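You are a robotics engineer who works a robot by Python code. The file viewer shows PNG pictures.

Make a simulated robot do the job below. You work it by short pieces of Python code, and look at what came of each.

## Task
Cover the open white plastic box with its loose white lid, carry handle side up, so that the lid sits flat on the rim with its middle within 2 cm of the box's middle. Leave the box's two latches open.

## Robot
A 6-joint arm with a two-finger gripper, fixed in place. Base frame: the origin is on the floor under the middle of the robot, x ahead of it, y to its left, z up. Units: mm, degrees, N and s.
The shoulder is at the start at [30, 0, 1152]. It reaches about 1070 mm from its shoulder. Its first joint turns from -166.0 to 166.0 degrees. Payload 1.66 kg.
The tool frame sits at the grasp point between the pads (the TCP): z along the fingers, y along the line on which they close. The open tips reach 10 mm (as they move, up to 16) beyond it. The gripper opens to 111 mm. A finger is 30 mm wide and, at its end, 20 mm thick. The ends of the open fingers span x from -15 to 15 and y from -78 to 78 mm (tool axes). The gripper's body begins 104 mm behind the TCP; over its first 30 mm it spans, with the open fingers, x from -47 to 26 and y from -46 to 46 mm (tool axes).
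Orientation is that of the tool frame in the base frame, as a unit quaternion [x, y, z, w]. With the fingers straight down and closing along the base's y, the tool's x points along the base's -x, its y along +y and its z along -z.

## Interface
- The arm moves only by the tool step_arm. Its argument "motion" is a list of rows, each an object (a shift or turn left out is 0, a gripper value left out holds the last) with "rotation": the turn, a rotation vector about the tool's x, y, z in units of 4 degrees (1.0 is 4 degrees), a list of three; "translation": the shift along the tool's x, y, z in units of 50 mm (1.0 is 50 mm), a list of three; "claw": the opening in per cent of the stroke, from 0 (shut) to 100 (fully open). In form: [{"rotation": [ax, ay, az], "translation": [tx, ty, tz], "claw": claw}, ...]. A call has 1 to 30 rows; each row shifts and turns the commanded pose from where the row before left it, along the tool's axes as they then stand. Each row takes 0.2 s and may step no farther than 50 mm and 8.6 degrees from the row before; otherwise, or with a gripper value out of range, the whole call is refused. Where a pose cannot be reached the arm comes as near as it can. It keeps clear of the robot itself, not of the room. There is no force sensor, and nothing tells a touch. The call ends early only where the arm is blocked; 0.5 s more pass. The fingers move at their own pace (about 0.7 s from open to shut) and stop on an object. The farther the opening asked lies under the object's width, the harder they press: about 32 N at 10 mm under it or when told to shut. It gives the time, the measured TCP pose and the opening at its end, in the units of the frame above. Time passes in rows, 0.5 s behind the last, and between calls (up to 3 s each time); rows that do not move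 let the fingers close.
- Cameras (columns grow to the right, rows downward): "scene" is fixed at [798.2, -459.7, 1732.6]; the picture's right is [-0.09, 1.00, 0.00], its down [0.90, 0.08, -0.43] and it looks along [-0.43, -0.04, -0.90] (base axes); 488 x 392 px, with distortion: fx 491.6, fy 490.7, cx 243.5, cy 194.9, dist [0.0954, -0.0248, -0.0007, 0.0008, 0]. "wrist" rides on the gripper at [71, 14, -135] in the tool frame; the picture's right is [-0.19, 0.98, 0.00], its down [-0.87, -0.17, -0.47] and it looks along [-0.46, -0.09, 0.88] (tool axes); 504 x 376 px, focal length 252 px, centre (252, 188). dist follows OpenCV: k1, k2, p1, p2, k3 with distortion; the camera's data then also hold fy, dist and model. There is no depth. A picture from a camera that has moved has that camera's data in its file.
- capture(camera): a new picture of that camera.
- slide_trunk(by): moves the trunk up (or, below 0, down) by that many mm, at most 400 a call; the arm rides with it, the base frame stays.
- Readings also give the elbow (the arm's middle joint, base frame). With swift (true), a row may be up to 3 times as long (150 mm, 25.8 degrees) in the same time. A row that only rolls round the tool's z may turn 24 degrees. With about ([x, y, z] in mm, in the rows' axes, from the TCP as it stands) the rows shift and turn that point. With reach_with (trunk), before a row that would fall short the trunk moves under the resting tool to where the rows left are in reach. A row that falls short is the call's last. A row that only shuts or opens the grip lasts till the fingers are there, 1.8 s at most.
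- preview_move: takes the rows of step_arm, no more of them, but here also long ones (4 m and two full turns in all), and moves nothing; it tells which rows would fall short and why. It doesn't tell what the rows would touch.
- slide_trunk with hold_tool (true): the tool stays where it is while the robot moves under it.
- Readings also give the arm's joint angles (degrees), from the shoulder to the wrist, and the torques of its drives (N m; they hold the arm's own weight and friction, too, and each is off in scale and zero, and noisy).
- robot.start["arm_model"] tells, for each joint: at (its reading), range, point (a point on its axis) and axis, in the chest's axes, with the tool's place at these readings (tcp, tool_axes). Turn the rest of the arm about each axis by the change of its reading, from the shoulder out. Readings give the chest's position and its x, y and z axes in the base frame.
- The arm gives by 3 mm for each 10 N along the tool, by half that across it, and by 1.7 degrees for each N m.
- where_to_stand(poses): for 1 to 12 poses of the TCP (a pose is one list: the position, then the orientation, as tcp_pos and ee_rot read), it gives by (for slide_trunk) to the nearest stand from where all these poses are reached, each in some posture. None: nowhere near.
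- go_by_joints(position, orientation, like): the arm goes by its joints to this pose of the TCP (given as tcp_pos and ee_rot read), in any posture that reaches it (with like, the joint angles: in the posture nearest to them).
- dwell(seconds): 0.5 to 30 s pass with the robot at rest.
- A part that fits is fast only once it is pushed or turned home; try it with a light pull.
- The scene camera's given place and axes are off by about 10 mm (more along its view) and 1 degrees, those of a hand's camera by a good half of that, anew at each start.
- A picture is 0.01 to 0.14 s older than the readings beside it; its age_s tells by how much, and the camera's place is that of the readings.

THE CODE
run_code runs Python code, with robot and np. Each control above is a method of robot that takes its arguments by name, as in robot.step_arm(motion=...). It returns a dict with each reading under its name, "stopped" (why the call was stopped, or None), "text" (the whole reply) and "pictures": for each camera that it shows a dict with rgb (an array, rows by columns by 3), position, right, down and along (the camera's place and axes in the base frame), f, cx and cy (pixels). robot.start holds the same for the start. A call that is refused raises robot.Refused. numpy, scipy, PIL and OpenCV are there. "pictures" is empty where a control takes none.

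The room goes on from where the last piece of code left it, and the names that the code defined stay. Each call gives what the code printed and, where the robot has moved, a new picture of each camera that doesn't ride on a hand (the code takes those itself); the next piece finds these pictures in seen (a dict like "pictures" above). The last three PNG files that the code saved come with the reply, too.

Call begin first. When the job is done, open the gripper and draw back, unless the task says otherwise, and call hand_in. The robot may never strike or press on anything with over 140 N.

Request:
begin()

```text
The code runs in /workdir/runs/start0.
time: 0.0
tcp_pos: [222.6, -339.1, 1075.7]
ee_rot: [-0.001, 1.0, 0.0, 0.0]
width: 111.1
joint angles: [60.4, 1.3, 0.0, 125.3, 0.0, 90.0, -60.4]
joint torques: [-0.98, -11.41, -1.44, -8.43, 0.01, -0.09, -0.05]
elbow: [33.6, -7.2, 1529.5]
trunk travel left (down, up): [-150.0, 440.0]
chest position: [0.1, 0.4, 1152.4]
chest axes: [[1.0, 0.0002, 0.0], [-0.0002, 1.0, 0.0], [0.0, 0.0, 1.0]]
at 0 s; pictures: scene
```

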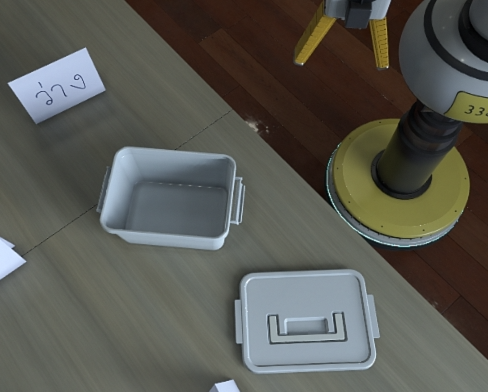

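```python
from PIL import Image
import cv2
s=robot.start
for k,v in s.items():
    if k!='pictures': print(k,v)
for k,v in s['pictures'].items():
    print(k,{a:b for a,b in v.items() if a!='rgb'})
Image.fromarray(s['pictures']['scene']['rgb']).resize((1464,1176),Image.LANCZOS).save('sc.png')
r=robot.capture(camera='wrist')
print(r['text'])
p=r['pictures']['wrist']
print({a:b for a,b in p.items() if a!='rgb'})
Image.fromarray(p['rgb']).resize((1008,752),Image.LANCZOS).save('w.png')
```

```text
stopped None
text time: 0.0
tcp_pos: [222.6, -339.1, 1075.7]
ee_rot: [-0.001, 1.0, 0.0, 0.0]
width: 111.1
joint angles: [60.4, 1.3, 0.0, 125.3, 0.0, 90.0, -60.4]
joint torques: [-0.98, -11.41, -1.44, -8.43, 0.01, -0.09, -0.05]
elbow: [33.6, -7.2, 1529.5]
trunk travel left (down, up): [-150.0, 440.0]
chest position: [0.1, 0.4, 1152.4]
chest axes: [[1.0, 0.0002, 0.0], [-0.0002, 1.0, 0.0], [0.0, 0.0, 1.0]]
time 0.0
tcp_pos [222.6, -339.1, 1075.7]
ee_rot [-0.001, 1.0, 0.0, 0.0]
width 111.1
joint angles [60.4, 1.3, 0.0, 125.3, 0.0, 90.0, -60.4]
joint torques [-0.98, -11.41, -1.44, -8.43, 0.01, -0.09, -0.05]
elbow [33.6, -7.2, 1529.5]
trunk travel left (down, up) [-150.0, 440.0]
chest position [0.1, 0.4, 1152.4]
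chest axes [[1.0, 0.0002, 0.0], [-0.0002, 1.0, 0.0], [0.0, 0.0, 1.0]]
arm_model {'at': [60.36, 1.32, 0.0, 125.3, 0.0, 90.0, -60.37], 'range': [[-164.0, 164.0], [-52.0, 84.0], [0.0, 0.0], [28.0, 167.0], [-164.0, 164.0], [-115.0, 115.0], [-172.0, 172.0]], 'point': [[30.0, 0.0, -167.5], [30.0, 0.0, 0.0], [31.3, -2.3, 112.3], [34.3, -7.5, 374.3], [173.8, -252.7, 174.6], [223.2, -339.6, 174.6], [223.2, -339.6, 109.6]], 'axis': [[0.0, 0.0, -1.0], [0.0, 0.0, 0.0], [0.0, 0.0, 0.0], [0.0, 0.0, 0.0], [0.4945, -0.8692, 0.0], [0.8692, 0.4945, -0.0001], [0.0, -0.0001, -1.0]], 'slides': [False, False, False, False, False, False, False], 'tcp': [223.2, -339.6, -75.2], 'tool_axes': [[-1.0, -0.0002, 0.0], [-0.0002, 1.0, -0.0001], [0.0, -0.0001, -1.0]]}
scene {'position': array([ 798.2, -459.7, 1732.6]), 'right': array([-0.0857,  0.9963,  0.    ]), 'down': array([ 0.899 ,  0.0773, -0.4311]), 'along': array([-0.4295, -0.0369, -0.9023]), 'f': 491.6, 'cx': 243.5, 'cy': 194.9, 'fy': 490.7, 'dist': array([ 0.0954, -0.0248, -0.0007,  0.0008,  0.    ]), 'model': 'radial', 'age_s': 0.031}
wrist {'position': array([ 151.4, -325.6, 1212.1]), 'right': array([ 1.889e-01,  9.820e-01, -3.000e-04]), 'down': array([ 0.865 , -0.1662,  0.4735]), 'along': array([ 0.4649, -0.0897, -0.8808]), 'f': 252.4, 'cx': 252.0, 'cy': 188.0, 'age_s': 0.034}
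taken
{'position': array([ 151.4, -325.6, 1212.1]), 'right': array([ 1.889e-01,  9.820e-01, -3.000e-04]), 'down': array([ 0.865 , -0.1662,  0.4735]), 'along': array([ 0.4649, -0.0897, -0.8808]), 'f': 252.4, 'cx': 252.0, 'cy': 188.0, 'age_s': 0.034}
at 0 s; pictures: sc.png, w.png
```

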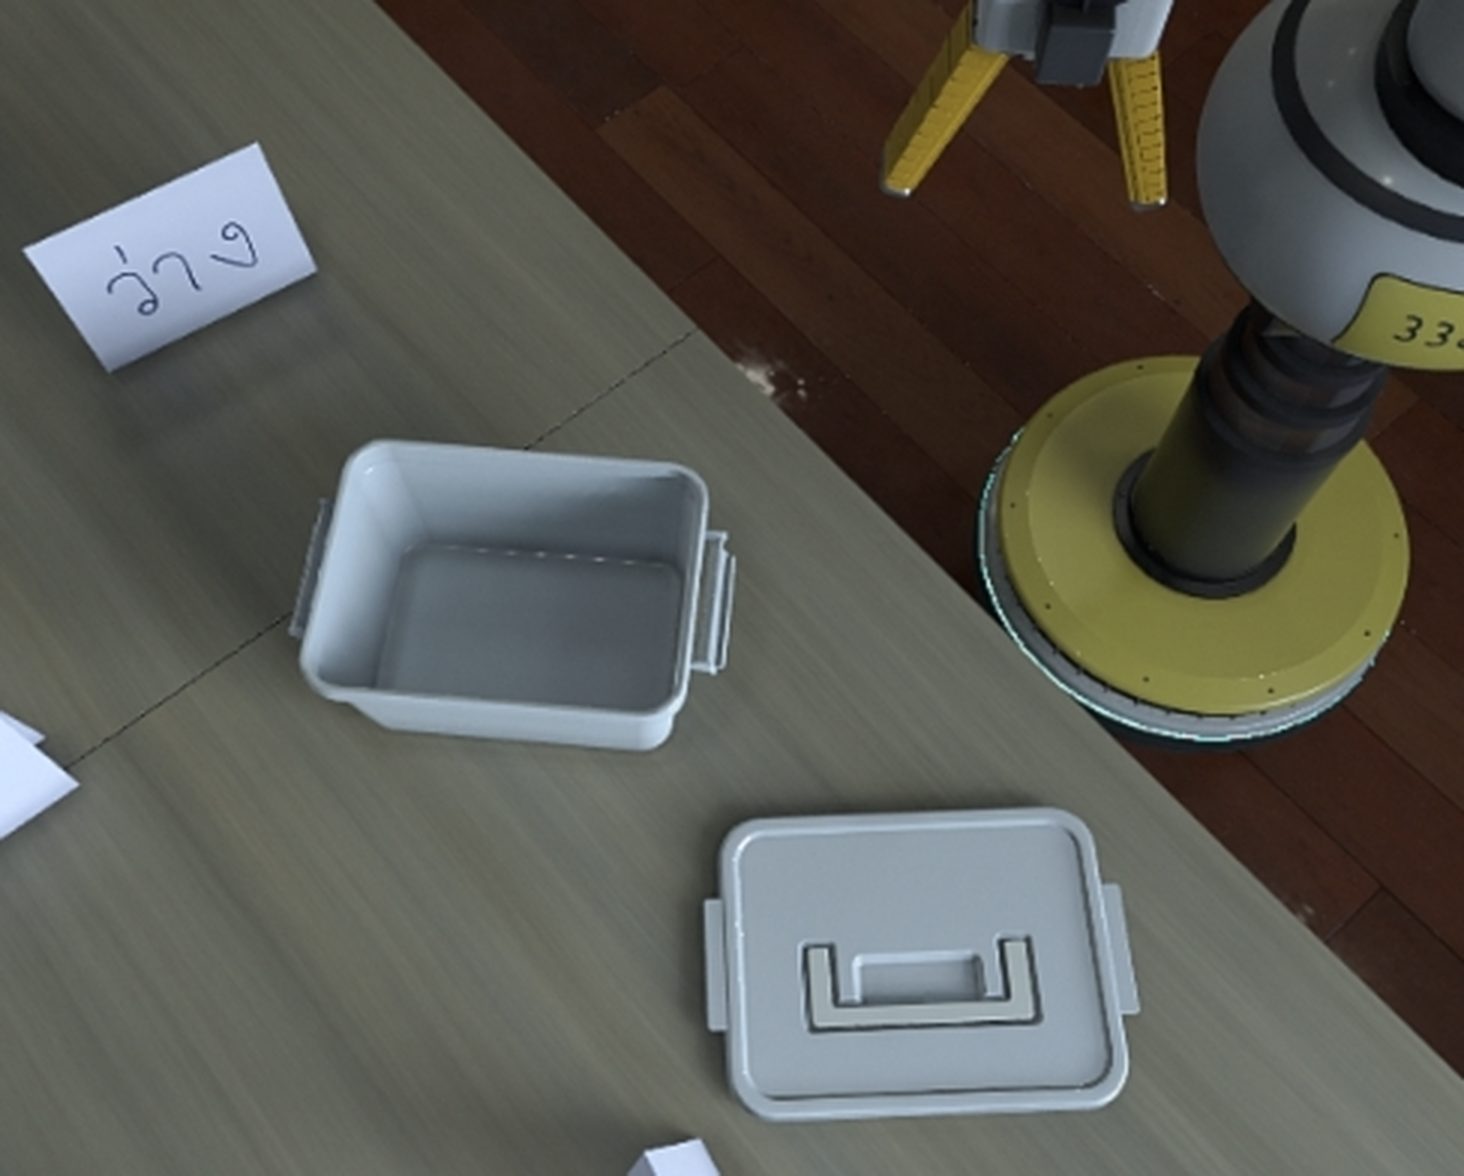

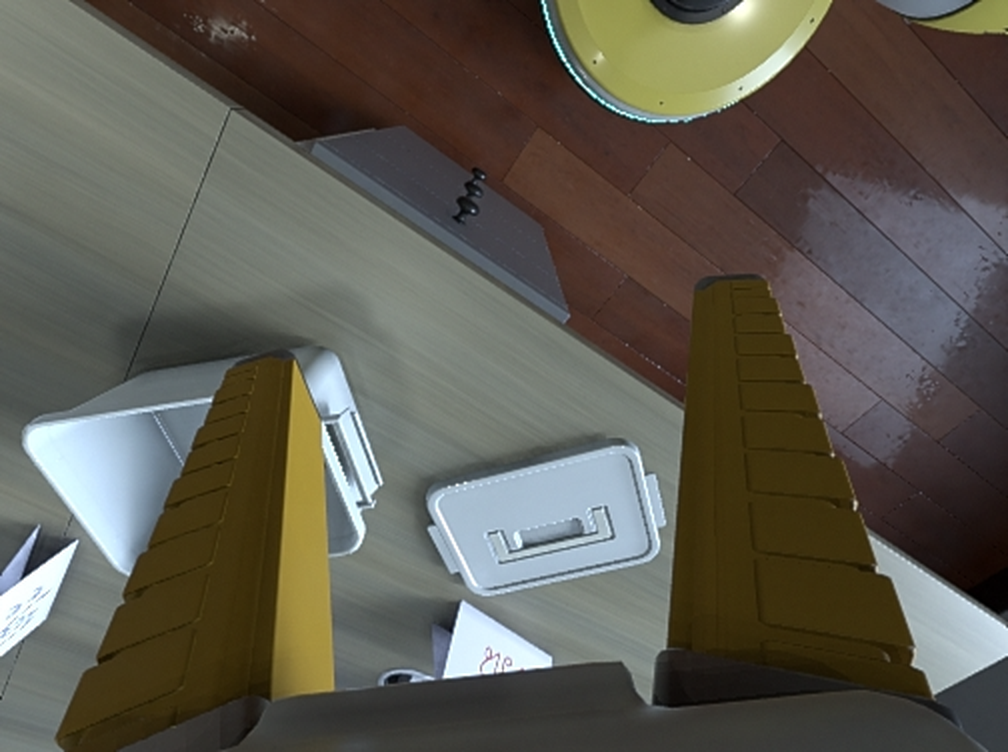

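```python
from scipy.spatial.transform import Rotation as Rot
def ray(p,u,v):
    if 'dist' in p:
        K=np.array([[p['f'],0,p['cx']],[0,p['fy'],p['cy']],[0,0,1]])
        x,y=cv2.undistortPoints(np.array([[[u,v]]],float),K,np.array(p['dist'],float))[0,0]
    else:
        x,y=(u-p['cx'])/p['f'],(v-p['cy'])/p['f']
    d=x*np.array(p['right'])+y*np.array(p['down'])+np.array(p['along'])
    return np.array(p['position'],float),d/np.linalg.norm(d)
def proj(p,X):
    X=np.atleast_2d(X)-np.array(p['position'])
    c=np.c_[X@p['right'],X@p['down'],X@p['along']]
    if 'dist' in p:
        K=np.array([[p['f'],0,p['cx']],[0,p['fy'],p['cy']],[0,0,1]])
        return cv2.projectPoints(c,np.zeros(3),np.zeros(3),K,np.array(p['dist'],float))[0][:,0]
    return np.c_[p['cx']+p['f']*c[:,0]/c[:,2],p['cy']+p['f']*c[:,1]/c[:,2]]
def tri(obs):
    A=np.zeros((3,3));b=np.zeros(3);rs=[]
    for p,u,v in obs:
        o,d=ray(p,u,v);M=np.eye(3)-np.outer(d,d);A+=M;b+=M@o;rs.append((o,M))
    X=np.linalg.solve(A,b)
    return X.round(1),[round(float(np.linalg.norm(M@(X-o))),1) for o,M in rs]
def onz(p,u,v,z):
    o,d=ray(p,u,v);return o+d*(z-o[2])/d[2]
S0=s['pictures']['scene'];W0=p
def a(u,v,k): return ((u+.5)/k-.5,(v+.5)/k-.5)
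for n,(su,sv),(wu,wv) in [('h1',(808,946),(488,535)),('h2',(1028,938),(606,507)),('h3',(815,1029),(498,562)),('h4',(1036,1019),(613,537)),('tab',(1120,885),(656,474)),('tab2',(1139,1012),(666,524)),('tab3',(706,900),(428,528)),('seam',(697,328),(233,109)),('latch',(727,533),(349,409)),('latch2',(722,671),(375,504)),('card',(698,1140),(463,601))]:
    print(n,tri([(S0,*a(su,sv,3)),(W0,*a(wu,wv,2))]))
```

```text
h1 (array([ 592.4, -429.3,  770.3]), [1.4, 1.4])
h2 (array([ 574.7, -287.6,  770.2]), [0.2, 0.2])
h3 (array([ 642.3, -424.3,  768.2]), [4.0, 4.0])
h4 (array([ 624.5, -283.4,  769.6]), [0.7, 0.7])
tab (array([ 535.2, -228.7,  772.2]), [0.5, 0.5])
tab2 (array([ 614.3, -220.1,  770.6]), [0.9, 0.9])
tab3 (array([ 568.4, -497.2,  769.6]), [1.1, 1.1])
seam (array([ 110.9, -543.4,  755.5]), [4.1, 4.1])
latch (array([ 344.1, -498.3,  856.1]), [3.9, 3.9])
latch2 (array([ 443.4, -498.8,  862.7]), [2.9, 2.9])
card (array([ 712.8, -488.8,  761.1]), [1.2, 1.2])
at 0 s; pictures: none, as the robot has not moved
```

```python
for n,(u,v) in dict(l1=(730,822),l2=(1090,806),l3=(1133,1105),l4=(735,1122),mid_far=(900,812),mid_near=(930,1115),left=(724,960),right=(1111,950)).items(): print(n,onz(S0,*a(u,v,3),768).round())
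for n,(u,v) in dict(b1=(355,438),b2=(713,466),b3=(683,720),b4=(293,690)).items(): print(n,onz(S0,*a(u,v,3),875).round())
for n,(u,v) in dict(e1=(375,0),e2=(697,328),e3=(1463,1080)).items(): print(n,onz(S0,*a(u,v,3),755).round())
```

```text
l1 [ 515. -485.  768.]
l2 [ 482. -245.  768.]
l3 [ 669. -225.  768.]
l4 [ 702. -466.  768.]
mid_far [ 498. -372.  768.]
mid_near [ 687. -347.  768.]
left [ 606. -481.  768.]
right [ 577. -234.  768.]
b1 [ 302. -756.  875.]
b2 [ 302. -515.  875.]
b3 [ 484. -517.  875.]
b4 [ 485. -759.  875.]
e1 [-214. -864.  755.]
e2 [ 107. -547.  755.]
e3 [632. -21. 755.]
at 0 s; pictures: none, as the robot has not moved
```

```python
st={'r':s}
def pose(r=None):
    r=r or st['r']
    return np.array(r['tcp_pos'],float),Rot.from_quat(r['ee_rot'])
def rows_to(P,R,step=40,astep=7,claw=None,p0=None,R0=None):
    if p0 is None: p0,R0=pose()
    P=np.array(P,float)
    rv=(R0.inv()*R).as_rotvec()
    n=max(1,int(np.ceil(max(np.linalg.norm(P-p0)/step,np.degrees(np.linalg.norm(rv))/astep))))
    rows=[];Rc=R0
    for i in range(n):
        t=Rc.inv().apply((P-p0)/n)/50
        row={'translation':t.tolist(),'rotation':(np.degrees(rv)/n/4).tolist()}
        if claw is not None: row['claw']=claw
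        rows.append(row);Rc=Rc*Rot.from_rotvec(rv/n)
    return rows
def show(r):
    print('t',r['time'],'pos',r['tcp_pos'],'rot',r['ee_rot'],'w',r['width'],'stopped',r['stopped'],'\n  q',r['joint angles'],'tau',r['joint torques'])
def go(P,R=None,step=40,astep=7,claw=None,quiet=False):
    if R is None: R=pose()[1]
    rows=rows_to(P,R,step,astep,claw)
    for i in range(0,len(rows),30):
        r=robot.step_arm(motion=rows[i:i+30]);st['r']=r
        if r['stopped']: break
    if not quiet or r['stopped']: show(r)
    return r
def claw(c):
    r=robot.step_arm(motion=[{'claw':c}]);st['r']=r;show(r);return r
def Rdown(yaw): return Rot.from_euler('z',yaw,degrees=True)*Rot.from_quat([0,1,0,0])
pics={}
def snap(name,cam='wrist',k=2,save=True):
    p=robot.capture(camera=cam)['pictures'][cam];pics[name]=p
    if save:
        im=Image.fromarray(p['rgb']);im.resize((im.width*k,im.height*k),Image.LANCZOS).save(name+'.png')
    return p
def crop(p,box,k,name):
    im=Image.fromarray(p['rgb']).crop(box);im.resize((im.width*k,im.height*k),Image.BICUBIC).save(name+'.png')
r=go([520,-355,1000],Rdown(7))
snap('w1',k=3);
```

```text
t 2.2 pos [521.2, -355.0, 1003.1] rot [-0.058, 0.998, 0.0, -0.001] w 111.1 stopped None 
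  q [35.9, 36.9, 0.0, 125.3, 0.0, 90.1, -42.5] tau [-0.91, -23.28, -1.54, -8.2, -0.02, -0.13, -0.13]
at 2 s; pictures: scene, w1.png
```

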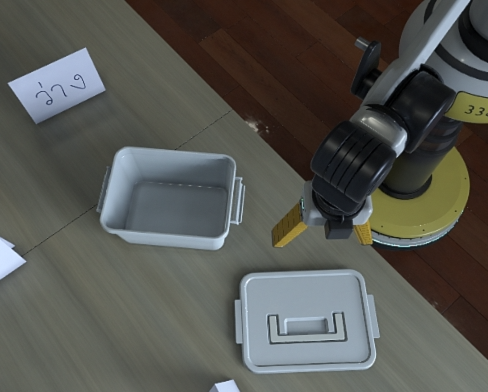

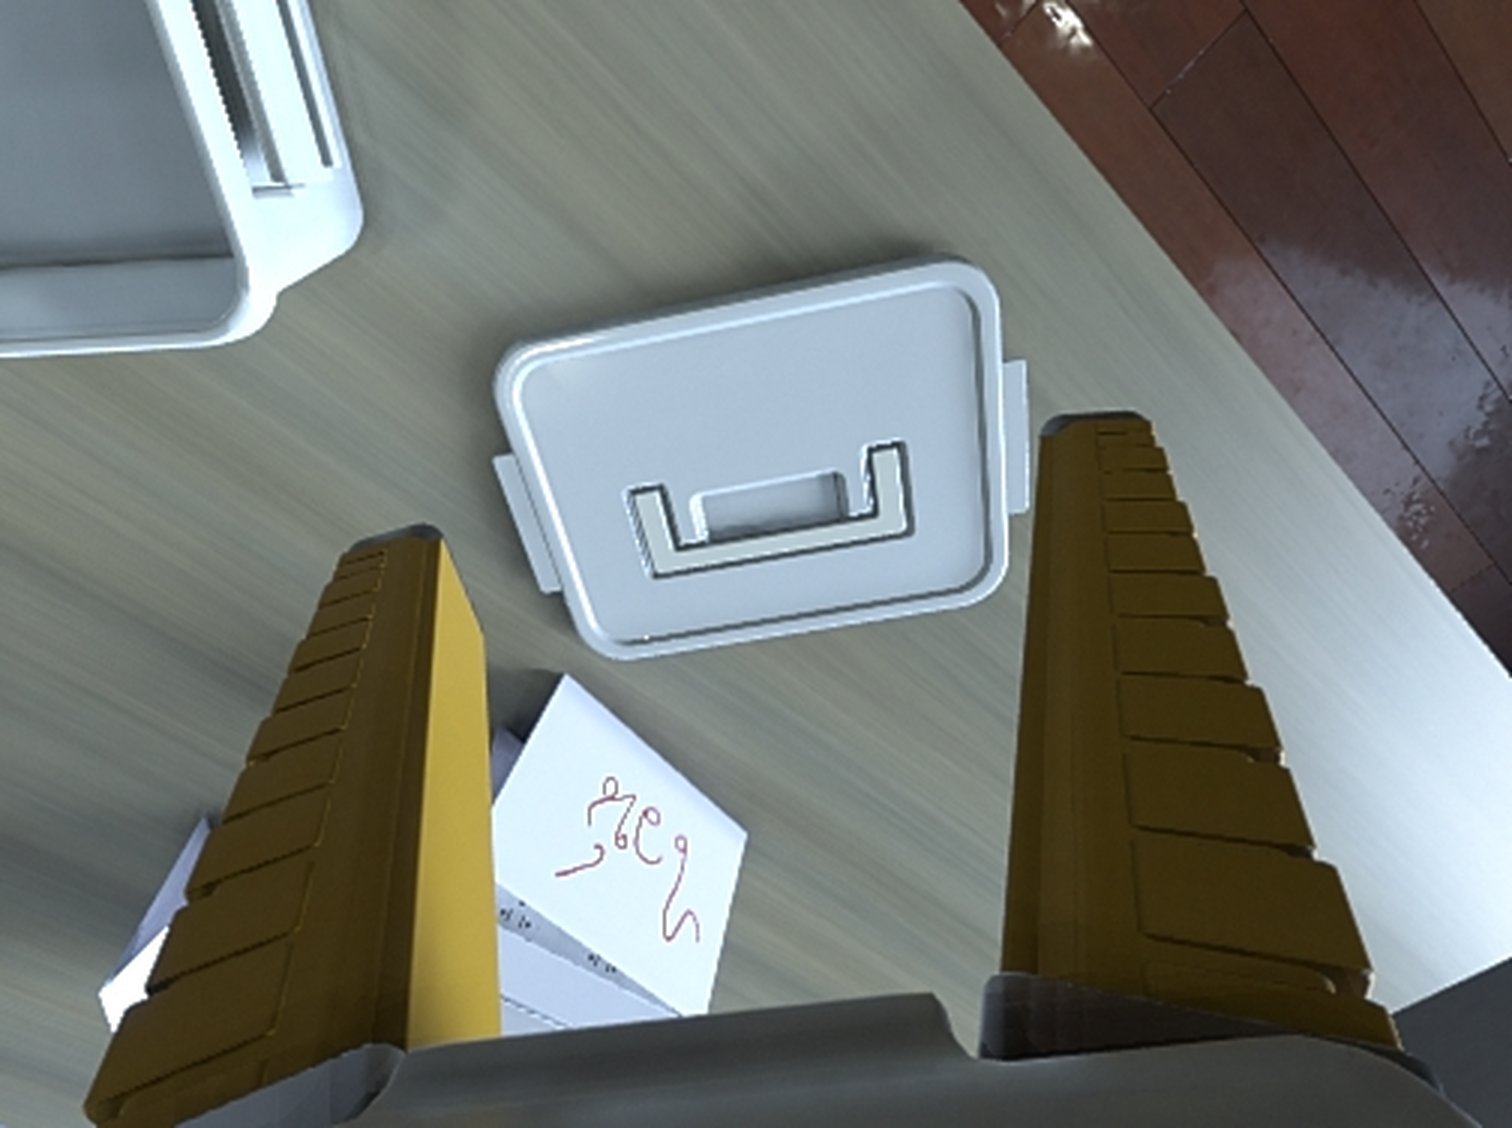

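```python
r=go([610,-352,830],Rdown(7))
snap('w2',k=3);
r=go([680,-335,830],Rdown(7))
snap('w3',k=3);
r=go([540,-350,830],Rdown(7))
snap('w4',k=3);
```

```text
t 3.7 pos [609.6, -353.1, 826.4] rot [-0.062, 0.998, 0.001, -0.001] w 111.1 stopped None 
  q [31.3, 63.4, 0.0, 134.8, 0.0, 90.2, -38.5] tau [-1.6, -27.44, -1.28, -7.7, -0.06, -0.2, -0.09]
t 4.5 pos [680.2, -336.8, 831.3] rot [-0.062, 0.998, 0.001, -0.002] w 111.1 stopped None 
  q [27.3, 69.9, 0.0, 125.3, -0.1, 90.3, -34.5] tau [-1.18, -30.39, -1.4, -8.43, 0.05, -0.07, -0.16]
t 5.8 pos [541.6, -347.2, 829.5] rot [-0.062, 0.998, 0.0, 0.006] w 110.5 stopped None 
  q [34.3, 56.5, 0.0, 144.0, 0.4, 89.3, -41.5] tau [-1.48, -25.62, -1.13, -6.49, -0.1, -0.09, -0.08]
at 6 s; pictures: scene, w2.png, w3.png, w4.png
```

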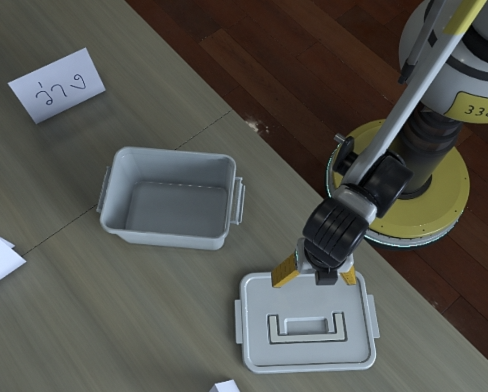

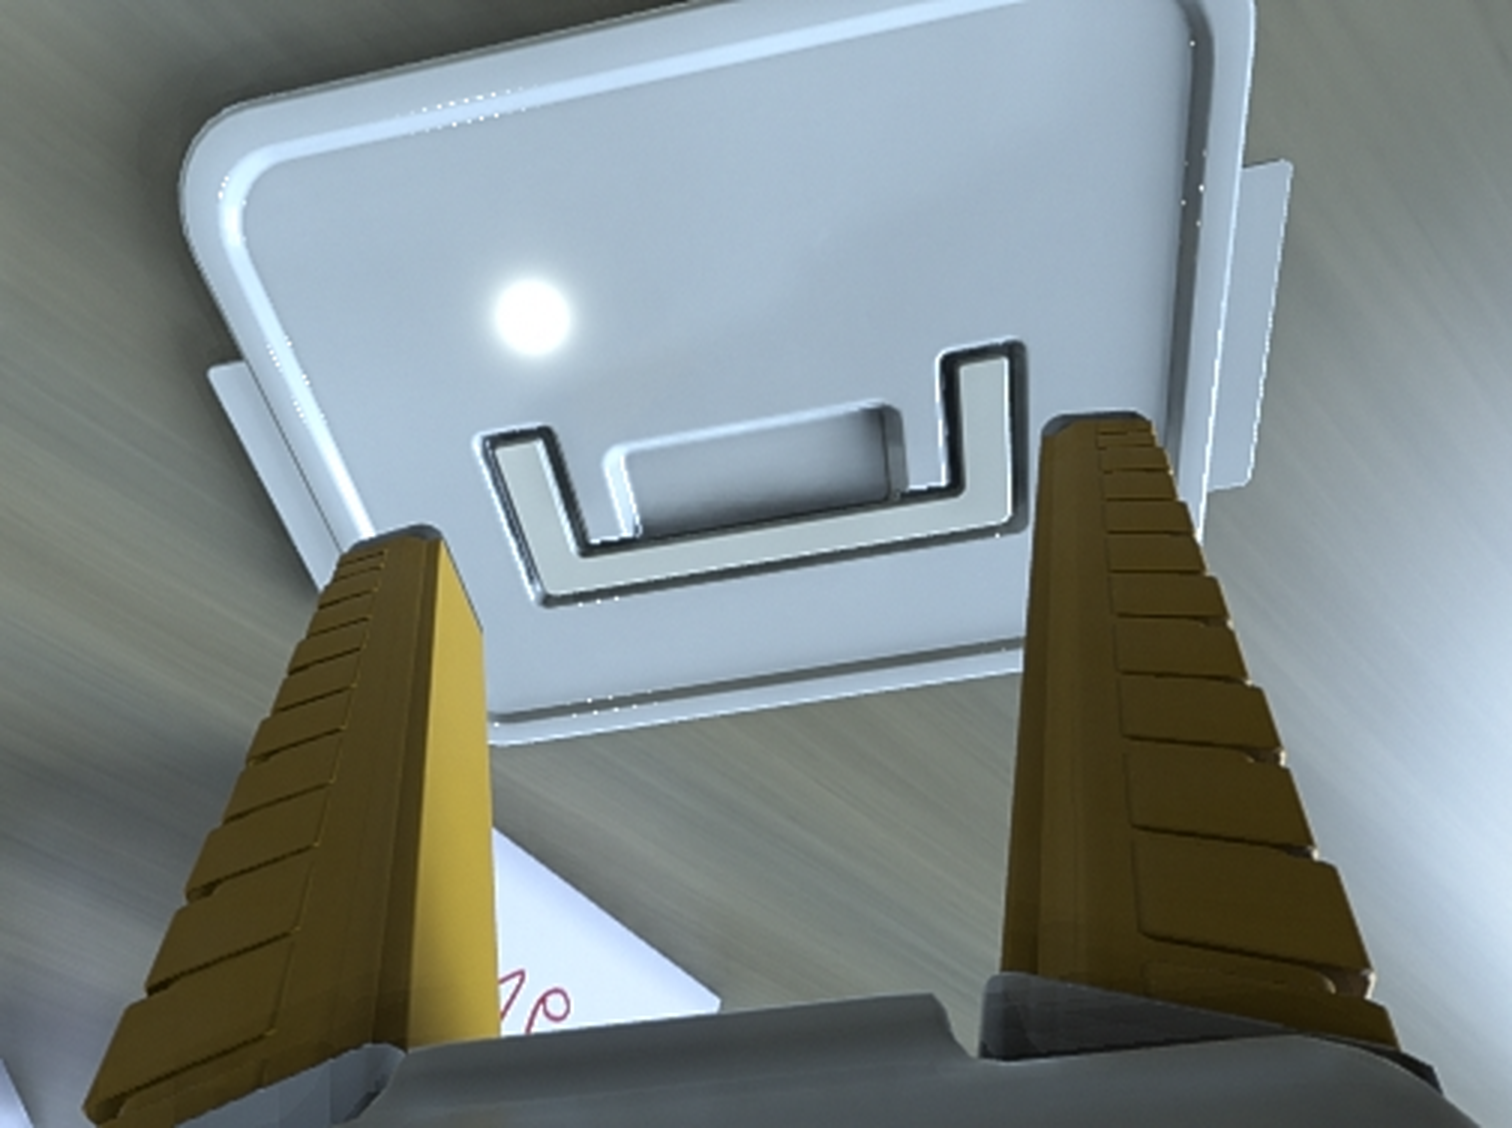

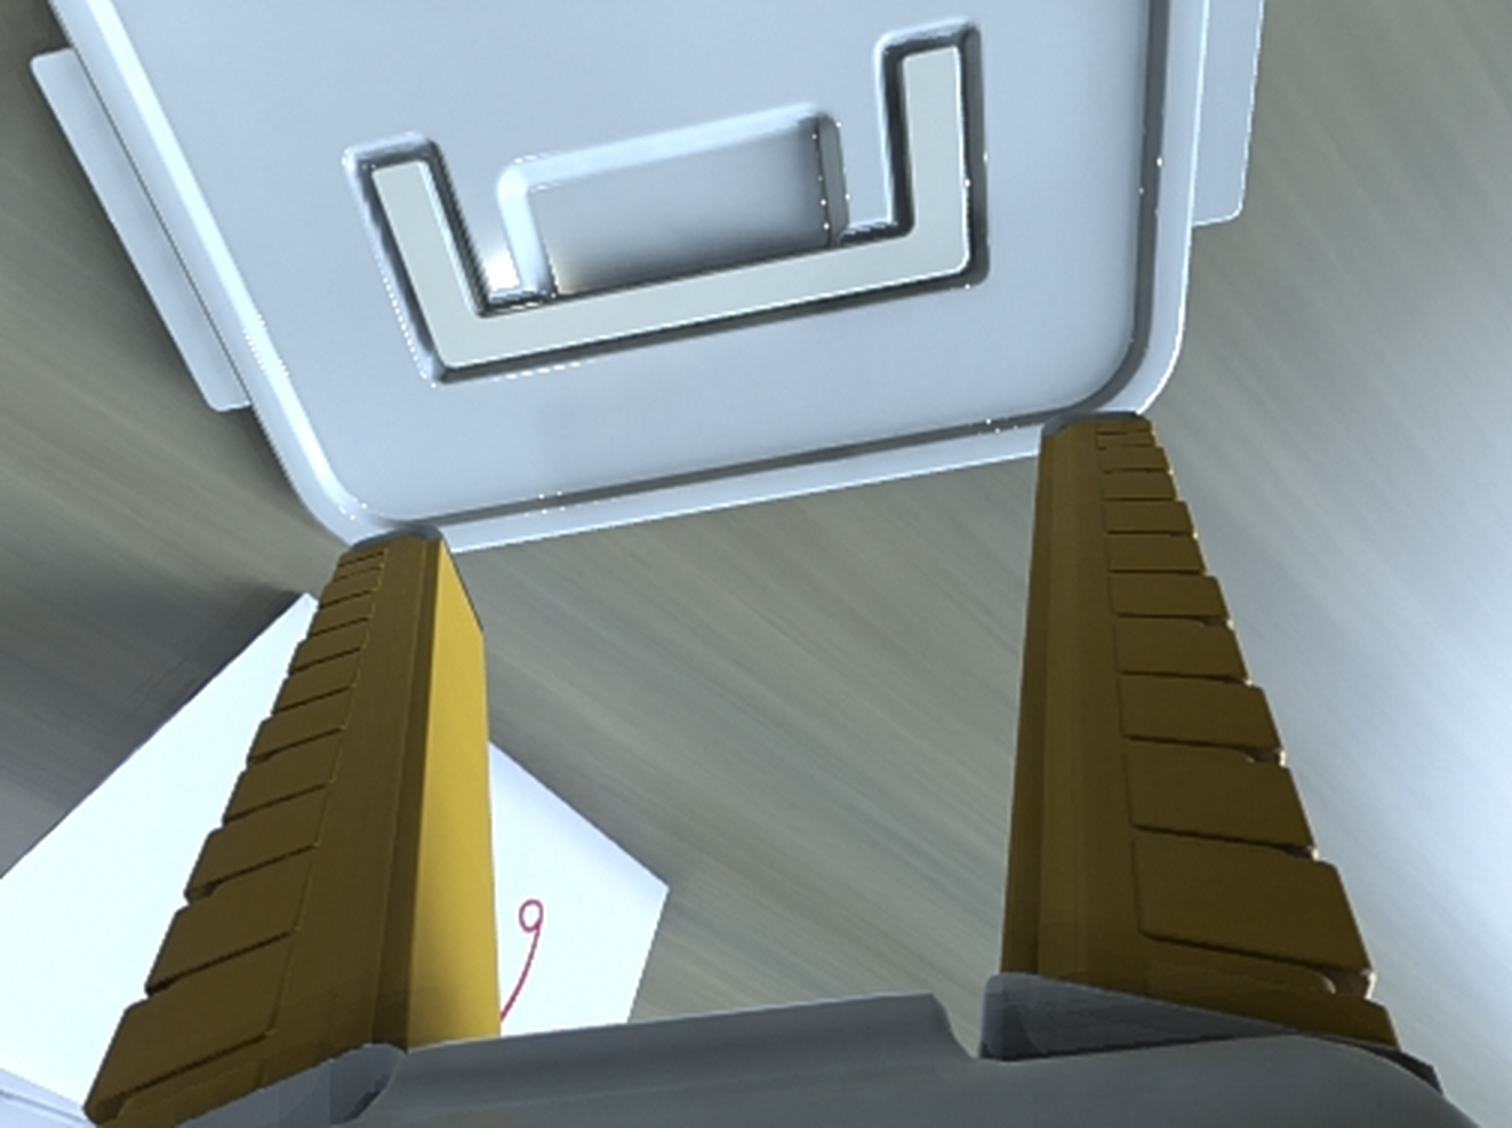

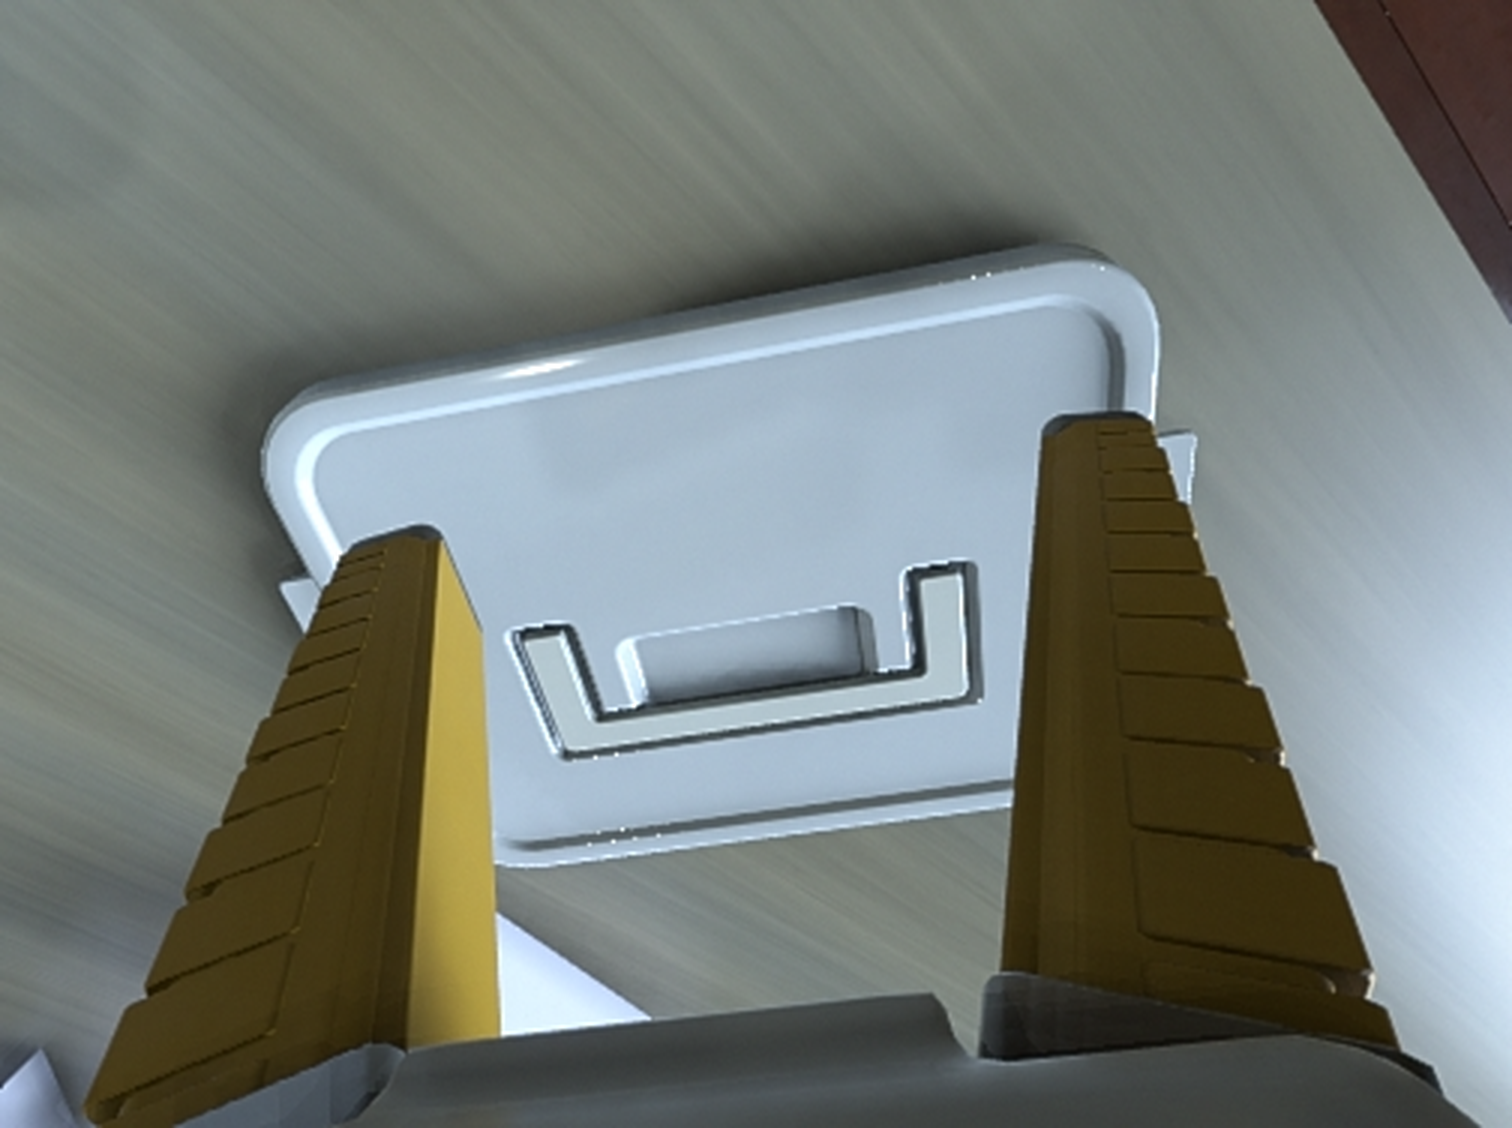

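```python
F={
'hA':dict(w1=(636,494),w2=(495,447),w3=(372,170),w4=(523,637)),
'hB':dict(w1=(897,447),w2=(1006,358),w3=(958,46),w4=(961,573)),
'hC':dict(w1=(659,572),w2=(547,595),w3=(445,368),w4=(566,751)),
'hD':dict(w1=(906,528),w2=(1010,517),w3=(966,266),w4=(967,694)),
'hCi':dict(w1=(676,551),w2=(580,556),w3=(480,316),w4=(596,721)),
'hDi':dict(w1=(879,516),w2=(962,495),w3=(913,233),w4=(925,674)),
'tabL1':dict(w1=(493,457),w2=(207,370),w3=(31,60),w4=(279,583)),
'tabR1':dict(w1=(1026,361),w2=(1292,160),w4=(1197,433)),
'tabR2':dict(w1=(1028,511),w2=(1250,484),w3=(1241,216)),
'tabL2':dict(w1=(543,592),w3=(213,410)),
'recTopL':dict(w2=(604,452),w3=(498,168),w4=(616,642)),
'recTopR':dict(w2=(899,402),w3=(836,106),w4=(870,605)),
'recBotL':dict(w2=(626,455),w3=(528,190),w4=(636,642)),
'recBotR':dict(w2=(880,408),w3=(815,120),w4=(853,608)),
'card':dict(w1=(565,675),w3=(308,594)),
'card2':dict(w1=(747,834),w2=(720,1002),w3=(668,886)),
}
X={}
for n,o in F.items():
    X[n],e=tri([(pics[k],*a(*uv,3)) for k,uv in o.items()]);print(n,X[n],e)
```

```text
hA [ 603.5 -427.3  755.7] [0.4, 1.1, 0.8, 2.1]
hB [ 587.5 -284.9  757.7] [1.4, 1.0, 1.5, 1.5]
hC [ 652.1 -421.4  757.3] [0.9, 0.9, 1.1, 2.5]
hD [ 634.6 -280.   758.8] [1.2, 1.2, 1.3, 1.7]
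hCi [ 639.6 -409.1  756.5] [0.7, 1.1, 1.3, 2.0]
hDi [ 626.3 -294.3  757.9] [1.3, 1.1, 1.7, 1.7]
tabL1 [ 576.2 -498.6  757.9] [0.6, 1.0, 1.2, 2.0]
tabR1 [ 544.9 -223.9  762.2] [0.2, 0.8, 0.8]
tabR2 [ 626.9 -214.2  762.8] [1.5, 0.8, 1.3]
tabL2 [ 660.2 -490.3  755.5] [0.1, 0.1]
recTopL [ 605.5 -395.6  759.3] [1.1, 1.5, 2.4]
recTopR [ 597.7 -312.8  757.9] [0.8, 1.2, 1.9]
recBotL [ 610.4 -391.1  751.9] [1.0, 1.2, 2.2]
recBotR [ 600.1 -317.8  755.3] [0.9, 1.3, 2.2]
card [ 728.5 -493.6  742.8] [0.4, 0.4]
card2 [ 870.7 -386.7  751.8] [1.7, 1.0, 0.9]
at 6 s; pictures: none, as the robot has not moved
```

```python
r=go([610,-352,870],Rdown(-40))
r=go([630,-370,840],Rdown(-83));robot.dwell(seconds=0.6)
snap('w5',k=3);
r=go([620,-290,840],Rdown(-83));robot.dwell(seconds=0.6)
snap('w6',k=3);
r=go([600,-400,850],Rdown(-173));robot.dwell(seconds=0.6)
snap('w7',k=3);
```

```text
t 7.5 pos [608.8, -354.3, 869.5] rot [0.346, 0.938, -0.003, -0.002] w 110.9 stopped None 
  q [31.3, 58.5, 0.0, 131.4, -0.4, 90.2, 9.1] tau [-1.68, -28.06, -1.68, -8.23, -0.06, -0.22, -0.17]
t 9.4 pos [629.0, -368.6, 839.6] rot [0.661, 0.75, 0.001, 0.001] w 110.9 stopped None 
  q [31.5, 64.7, 0.0, 130.0, 0.1, 89.9, 51.2] tau [-1.04, -28.57, -1.12, -7.53, 0.0, -0.2, -0.14]
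t 10.8 pos [622.1, -289.9, 841.5] rot [0.66, 0.751, 0.001, 0.003] w 110.9 stopped None 
  q [26.1, 59.1, 0.0, 137.1, -0.1, 89.6, 56.5] tau [-0.64, -26.42, -1.17, -7.41, -0.03, -0.1, -0.17]
t 14.5 pos [597.7, -399.0, 847.3] rot [0.998, 0.061, -0.003, -0.001] w 110.9 stopped None 
  q [35.0, 63.1, 0.0, 130.6, -0.1, 90.3, 138.1] tau [-0.64, -28.72, -1.16, -8.59, 0.0, 0.04, -0.13]
at 15 s; pictures: scene, w5.png, w6.png, w7.png
```

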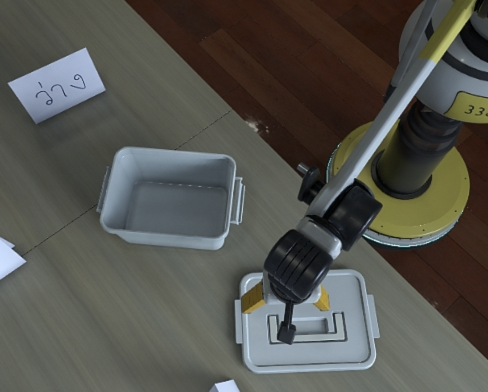

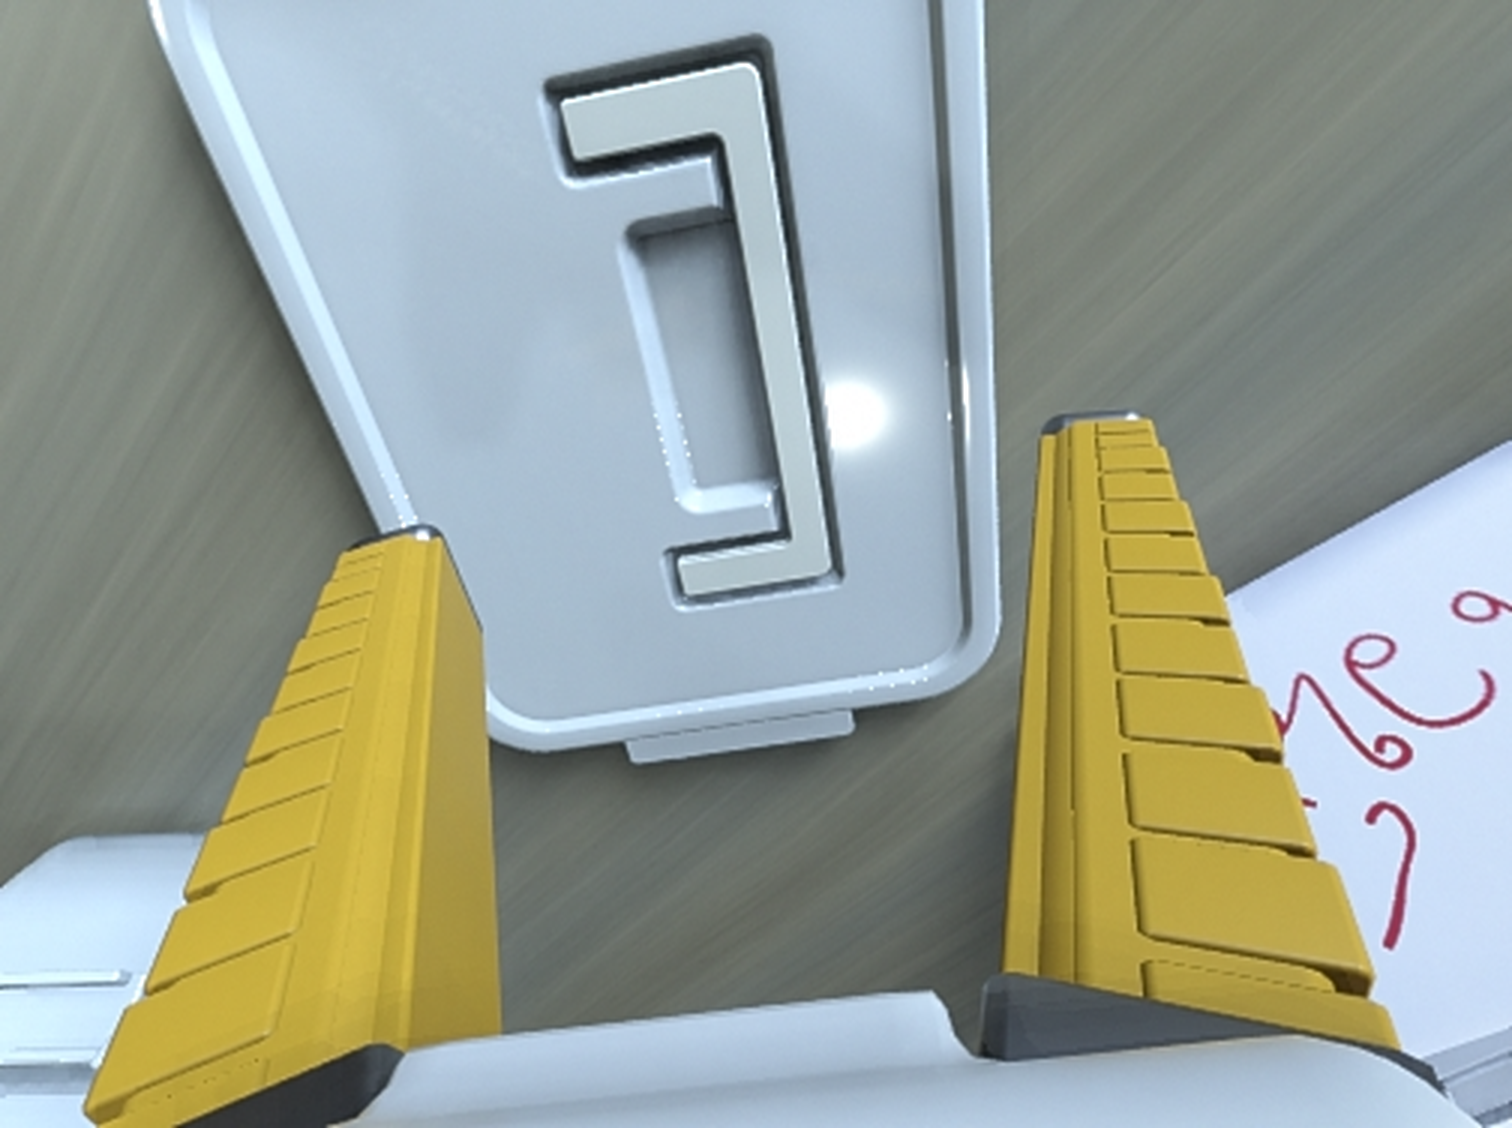

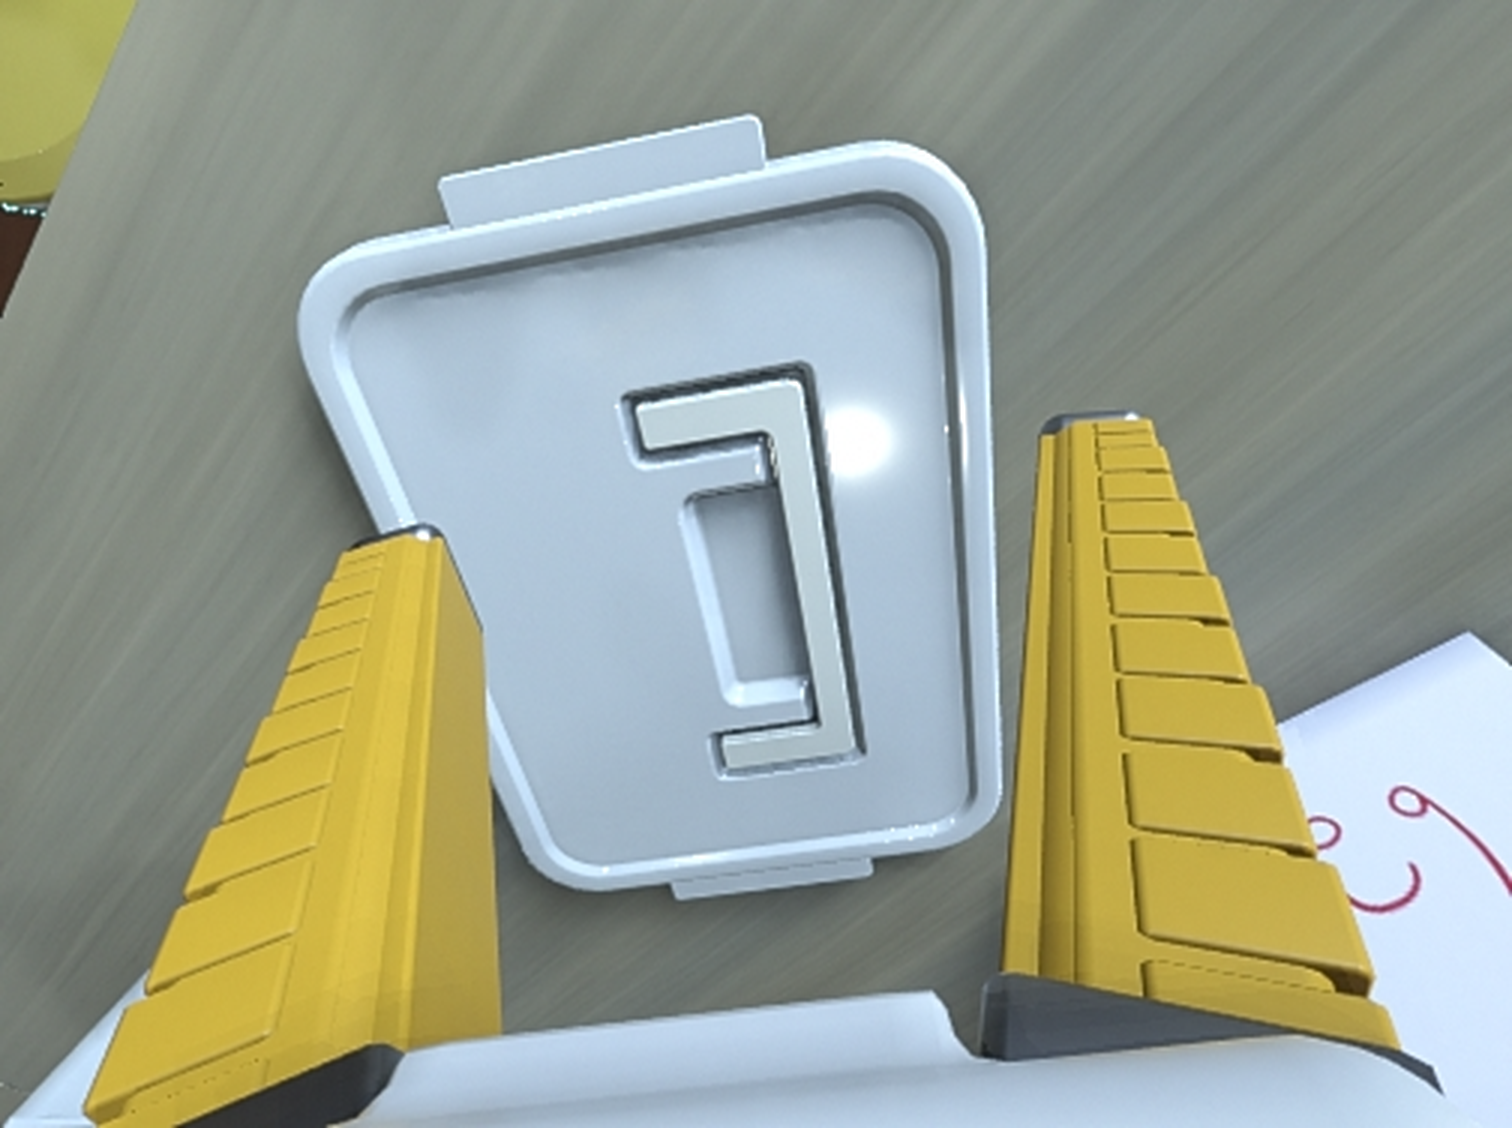

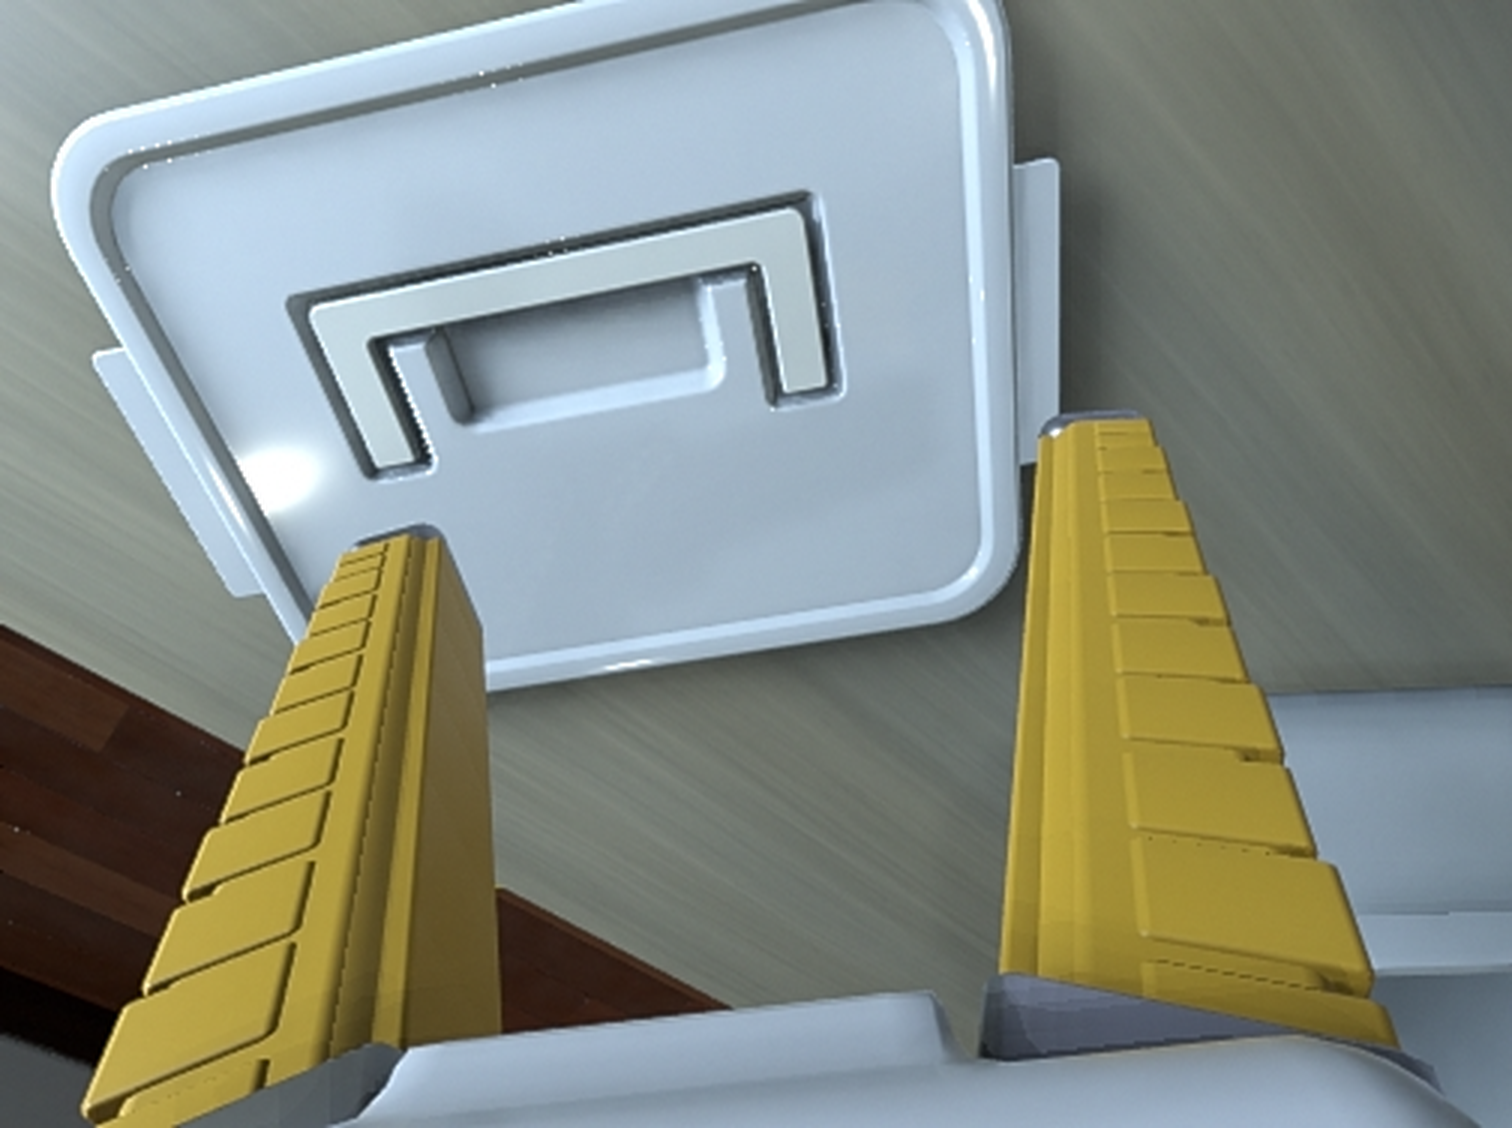

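```python
add={
'hA':dict(w5=(682,594),w6=(726,768),w7=(828,387)),
'hB':dict(w5=(560,101),w6=(635,404),w7=(377,467)),
'hC':dict(w5=(830,571),w6=(855,749),w7=(801,206)),
'hD':dict(w5=(755,61),w6=(799,379),w7=(307,306)),
'hCi':dict(w5=(791,540),w6=(821,723),w7=(761,261)),
'hDi':dict(w5=(722,134),w6=(774,431),w7=(367,339)),
'tabL1':dict(w5=(631,764),w6=(677,900),w7=(1060,462)),
'tabL2':dict(w5=(855,732),w6=(873,875),w7=(1058,157)),
'tabR1':dict(w6=(438,179),w7=(232,597)),
'tabR2':dict(w6=(758,113),w7=(92,354)),
'recTopL':dict(w5=(680,515),w6=(724,712),w7=(726,386)),
'recTopR':dict(w5=(620,225),w6=(681,495),w7=(460,435)),
'recBotL':dict(w5=(694,490),w6=(738,682),w7=(707,367)),
'recBotR':dict(w5=(642,240),w6=(696,502),w7=(472,411)),
'card2':dict(w6=(1468,632)),
}
for n in add: F[n].update(add[n])
del F['tabL1']['w7']
from scipy.optimize import least_squares
def corr(p,c):
    M=np.array([p['right'],p['down'],p['along']]).T
    M=Rot.from_matrix(M).as_matrix()
    M2=M@Rot.from_rotvec(np.radians(c[3:6])).as_matrix()
    q=dict(p);q['position']=np.array(p['position'])+M@c[:3];q['right'],q['down'],q['along']=M2.T
    return q
def BA(F,wts={}):
    names=list(F);views=sorted({k for o in F.values() for k in o})
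    X0=np.array([tri([(pics[k],*a(*uv,3)) for k,uv in F[n].items()])[0] for n in names])
    def res(x):
        c=x[:6];P=x[6:6+3*len(names)].reshape(-1,3);V=x[6+3*len(names):].reshape(-1,6)
        out=list(c[:3]/5)+list(c[3:]/0.6)
        cam={}
        for k,v in zip(views,V):
            w=wts.get(k,1)
            cam[k]=corr(corr(pics[k],c),v);out+=list(v[:3]/(0.5*w))+list(v[3:]/(0.12*w))
        for n,Xn in zip(names,P):
            for k,uv in F[n].items():
                out+=list((proj(cam[k],Xn)[0]-a(*uv,3))/(0.5 if not n.startswith('rec') else 1.2))
        return np.array(out)
    o=least_squares(res,np.r_[np.zeros(6),X0.ravel(),np.zeros(6*len(views))],loss='soft_l1')
    cov=np.linalg.inv(o.jac.T@o.jac);sd=np.sqrt(np.diag(cov))
    print('cost',o.cost,len(o.fun),'c',o.x[:6].round(2),sd[:6].round(2))
    P=o.x[6:6+3*len(names)].reshape(-1,3)
    for i,n in enumerate(names): print(n,P[i].round(1),sd[6+3*i:9+3*i].round(1))
    V=o.x[6+3*len(names):].reshape(-1,6)
    for k,v in zip(views,V): print(k,v.round(2))
    return o.x[:6],dict(zip(names,P)),{k:corr(corr(pics[k],o.x[:6]),v) for k,v in zip(views,V)}
C,X,cams=BA(F,dict(w1=3,w2=3,w3=3,w4=3))
```

```text
cost 29.568652764452537 234 c [ 2.14  2.93  1.65  0.16  0.37 -0.62] [1.05 2.8  4.9  0.18 0.27 0.44]
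hA [ 606.2 -424.   757.8] [0.8 0.8 5.9]
hB [ 589.1 -282.6  757.9] [0.9 0.8 5.9]
hC [ 655.2 -418.1  757.5] [0.9 0.9 5.9]
hD [ 637.1 -276.8  757.2] [1.  0.9 5.9]
hCi [ 642.4 -405.9  756.9] [0.8 0.8 5.9]
hDi [ 628.1 -291.7  758.1] [0.9 0.8 5.9]
tabL1 [ 580.3 -495.   759.7] [1.3 1.3 5.9]
tabR1 [ 546.4 -220.8  760.4] [1.4 1.2 5.9]
tabR2 [ 628.5 -210.4  759.4] [1.4 1.3 5.9]
tabL2 [ 663.  -484.5  759.7] [1.3 1.4 6. ]
recTopL [ 608.2 -393.4  760.4] [0.8 0.9 6.1]
recTopR [ 599.4 -311.   758.5] [0.8 0.8 6. ]
recBotL [ 612.8 -388.4  752.7] [0.8 0.8 6. ]
recBotR [ 603.2 -315.3  753.2] [0.9 0.8 6. ]
card [ 729.  -486.5  748.2] [2.4 2.5 6.6]
card2 [ 874.8 -381.7  749.8] [2.8 2.6 6.1]
w1 [-0.54  0.66 -0.37 -0.03 -0.03 -0.06]
w2 [-0.78  0.24  0.02  0.16 -0.19  0.07]
w3 [-0.31 -1.04 -0.24 -0.03 -0.16 -0.05]
w4 [ 0.38  0.11  0.75  0.12  0.03 -0.03]
w5 [-0.11 -0.27  0.31  0.08 -0.01 -0.01]
w6 [ 0.27  0.04 -0.18 -0.05  0.08  0.02]
w7 [ 0.01  0.24 -0.09 -0.03 -0.01 -0.02]
at 15 s; pictures: none, as the robot has not moved
```

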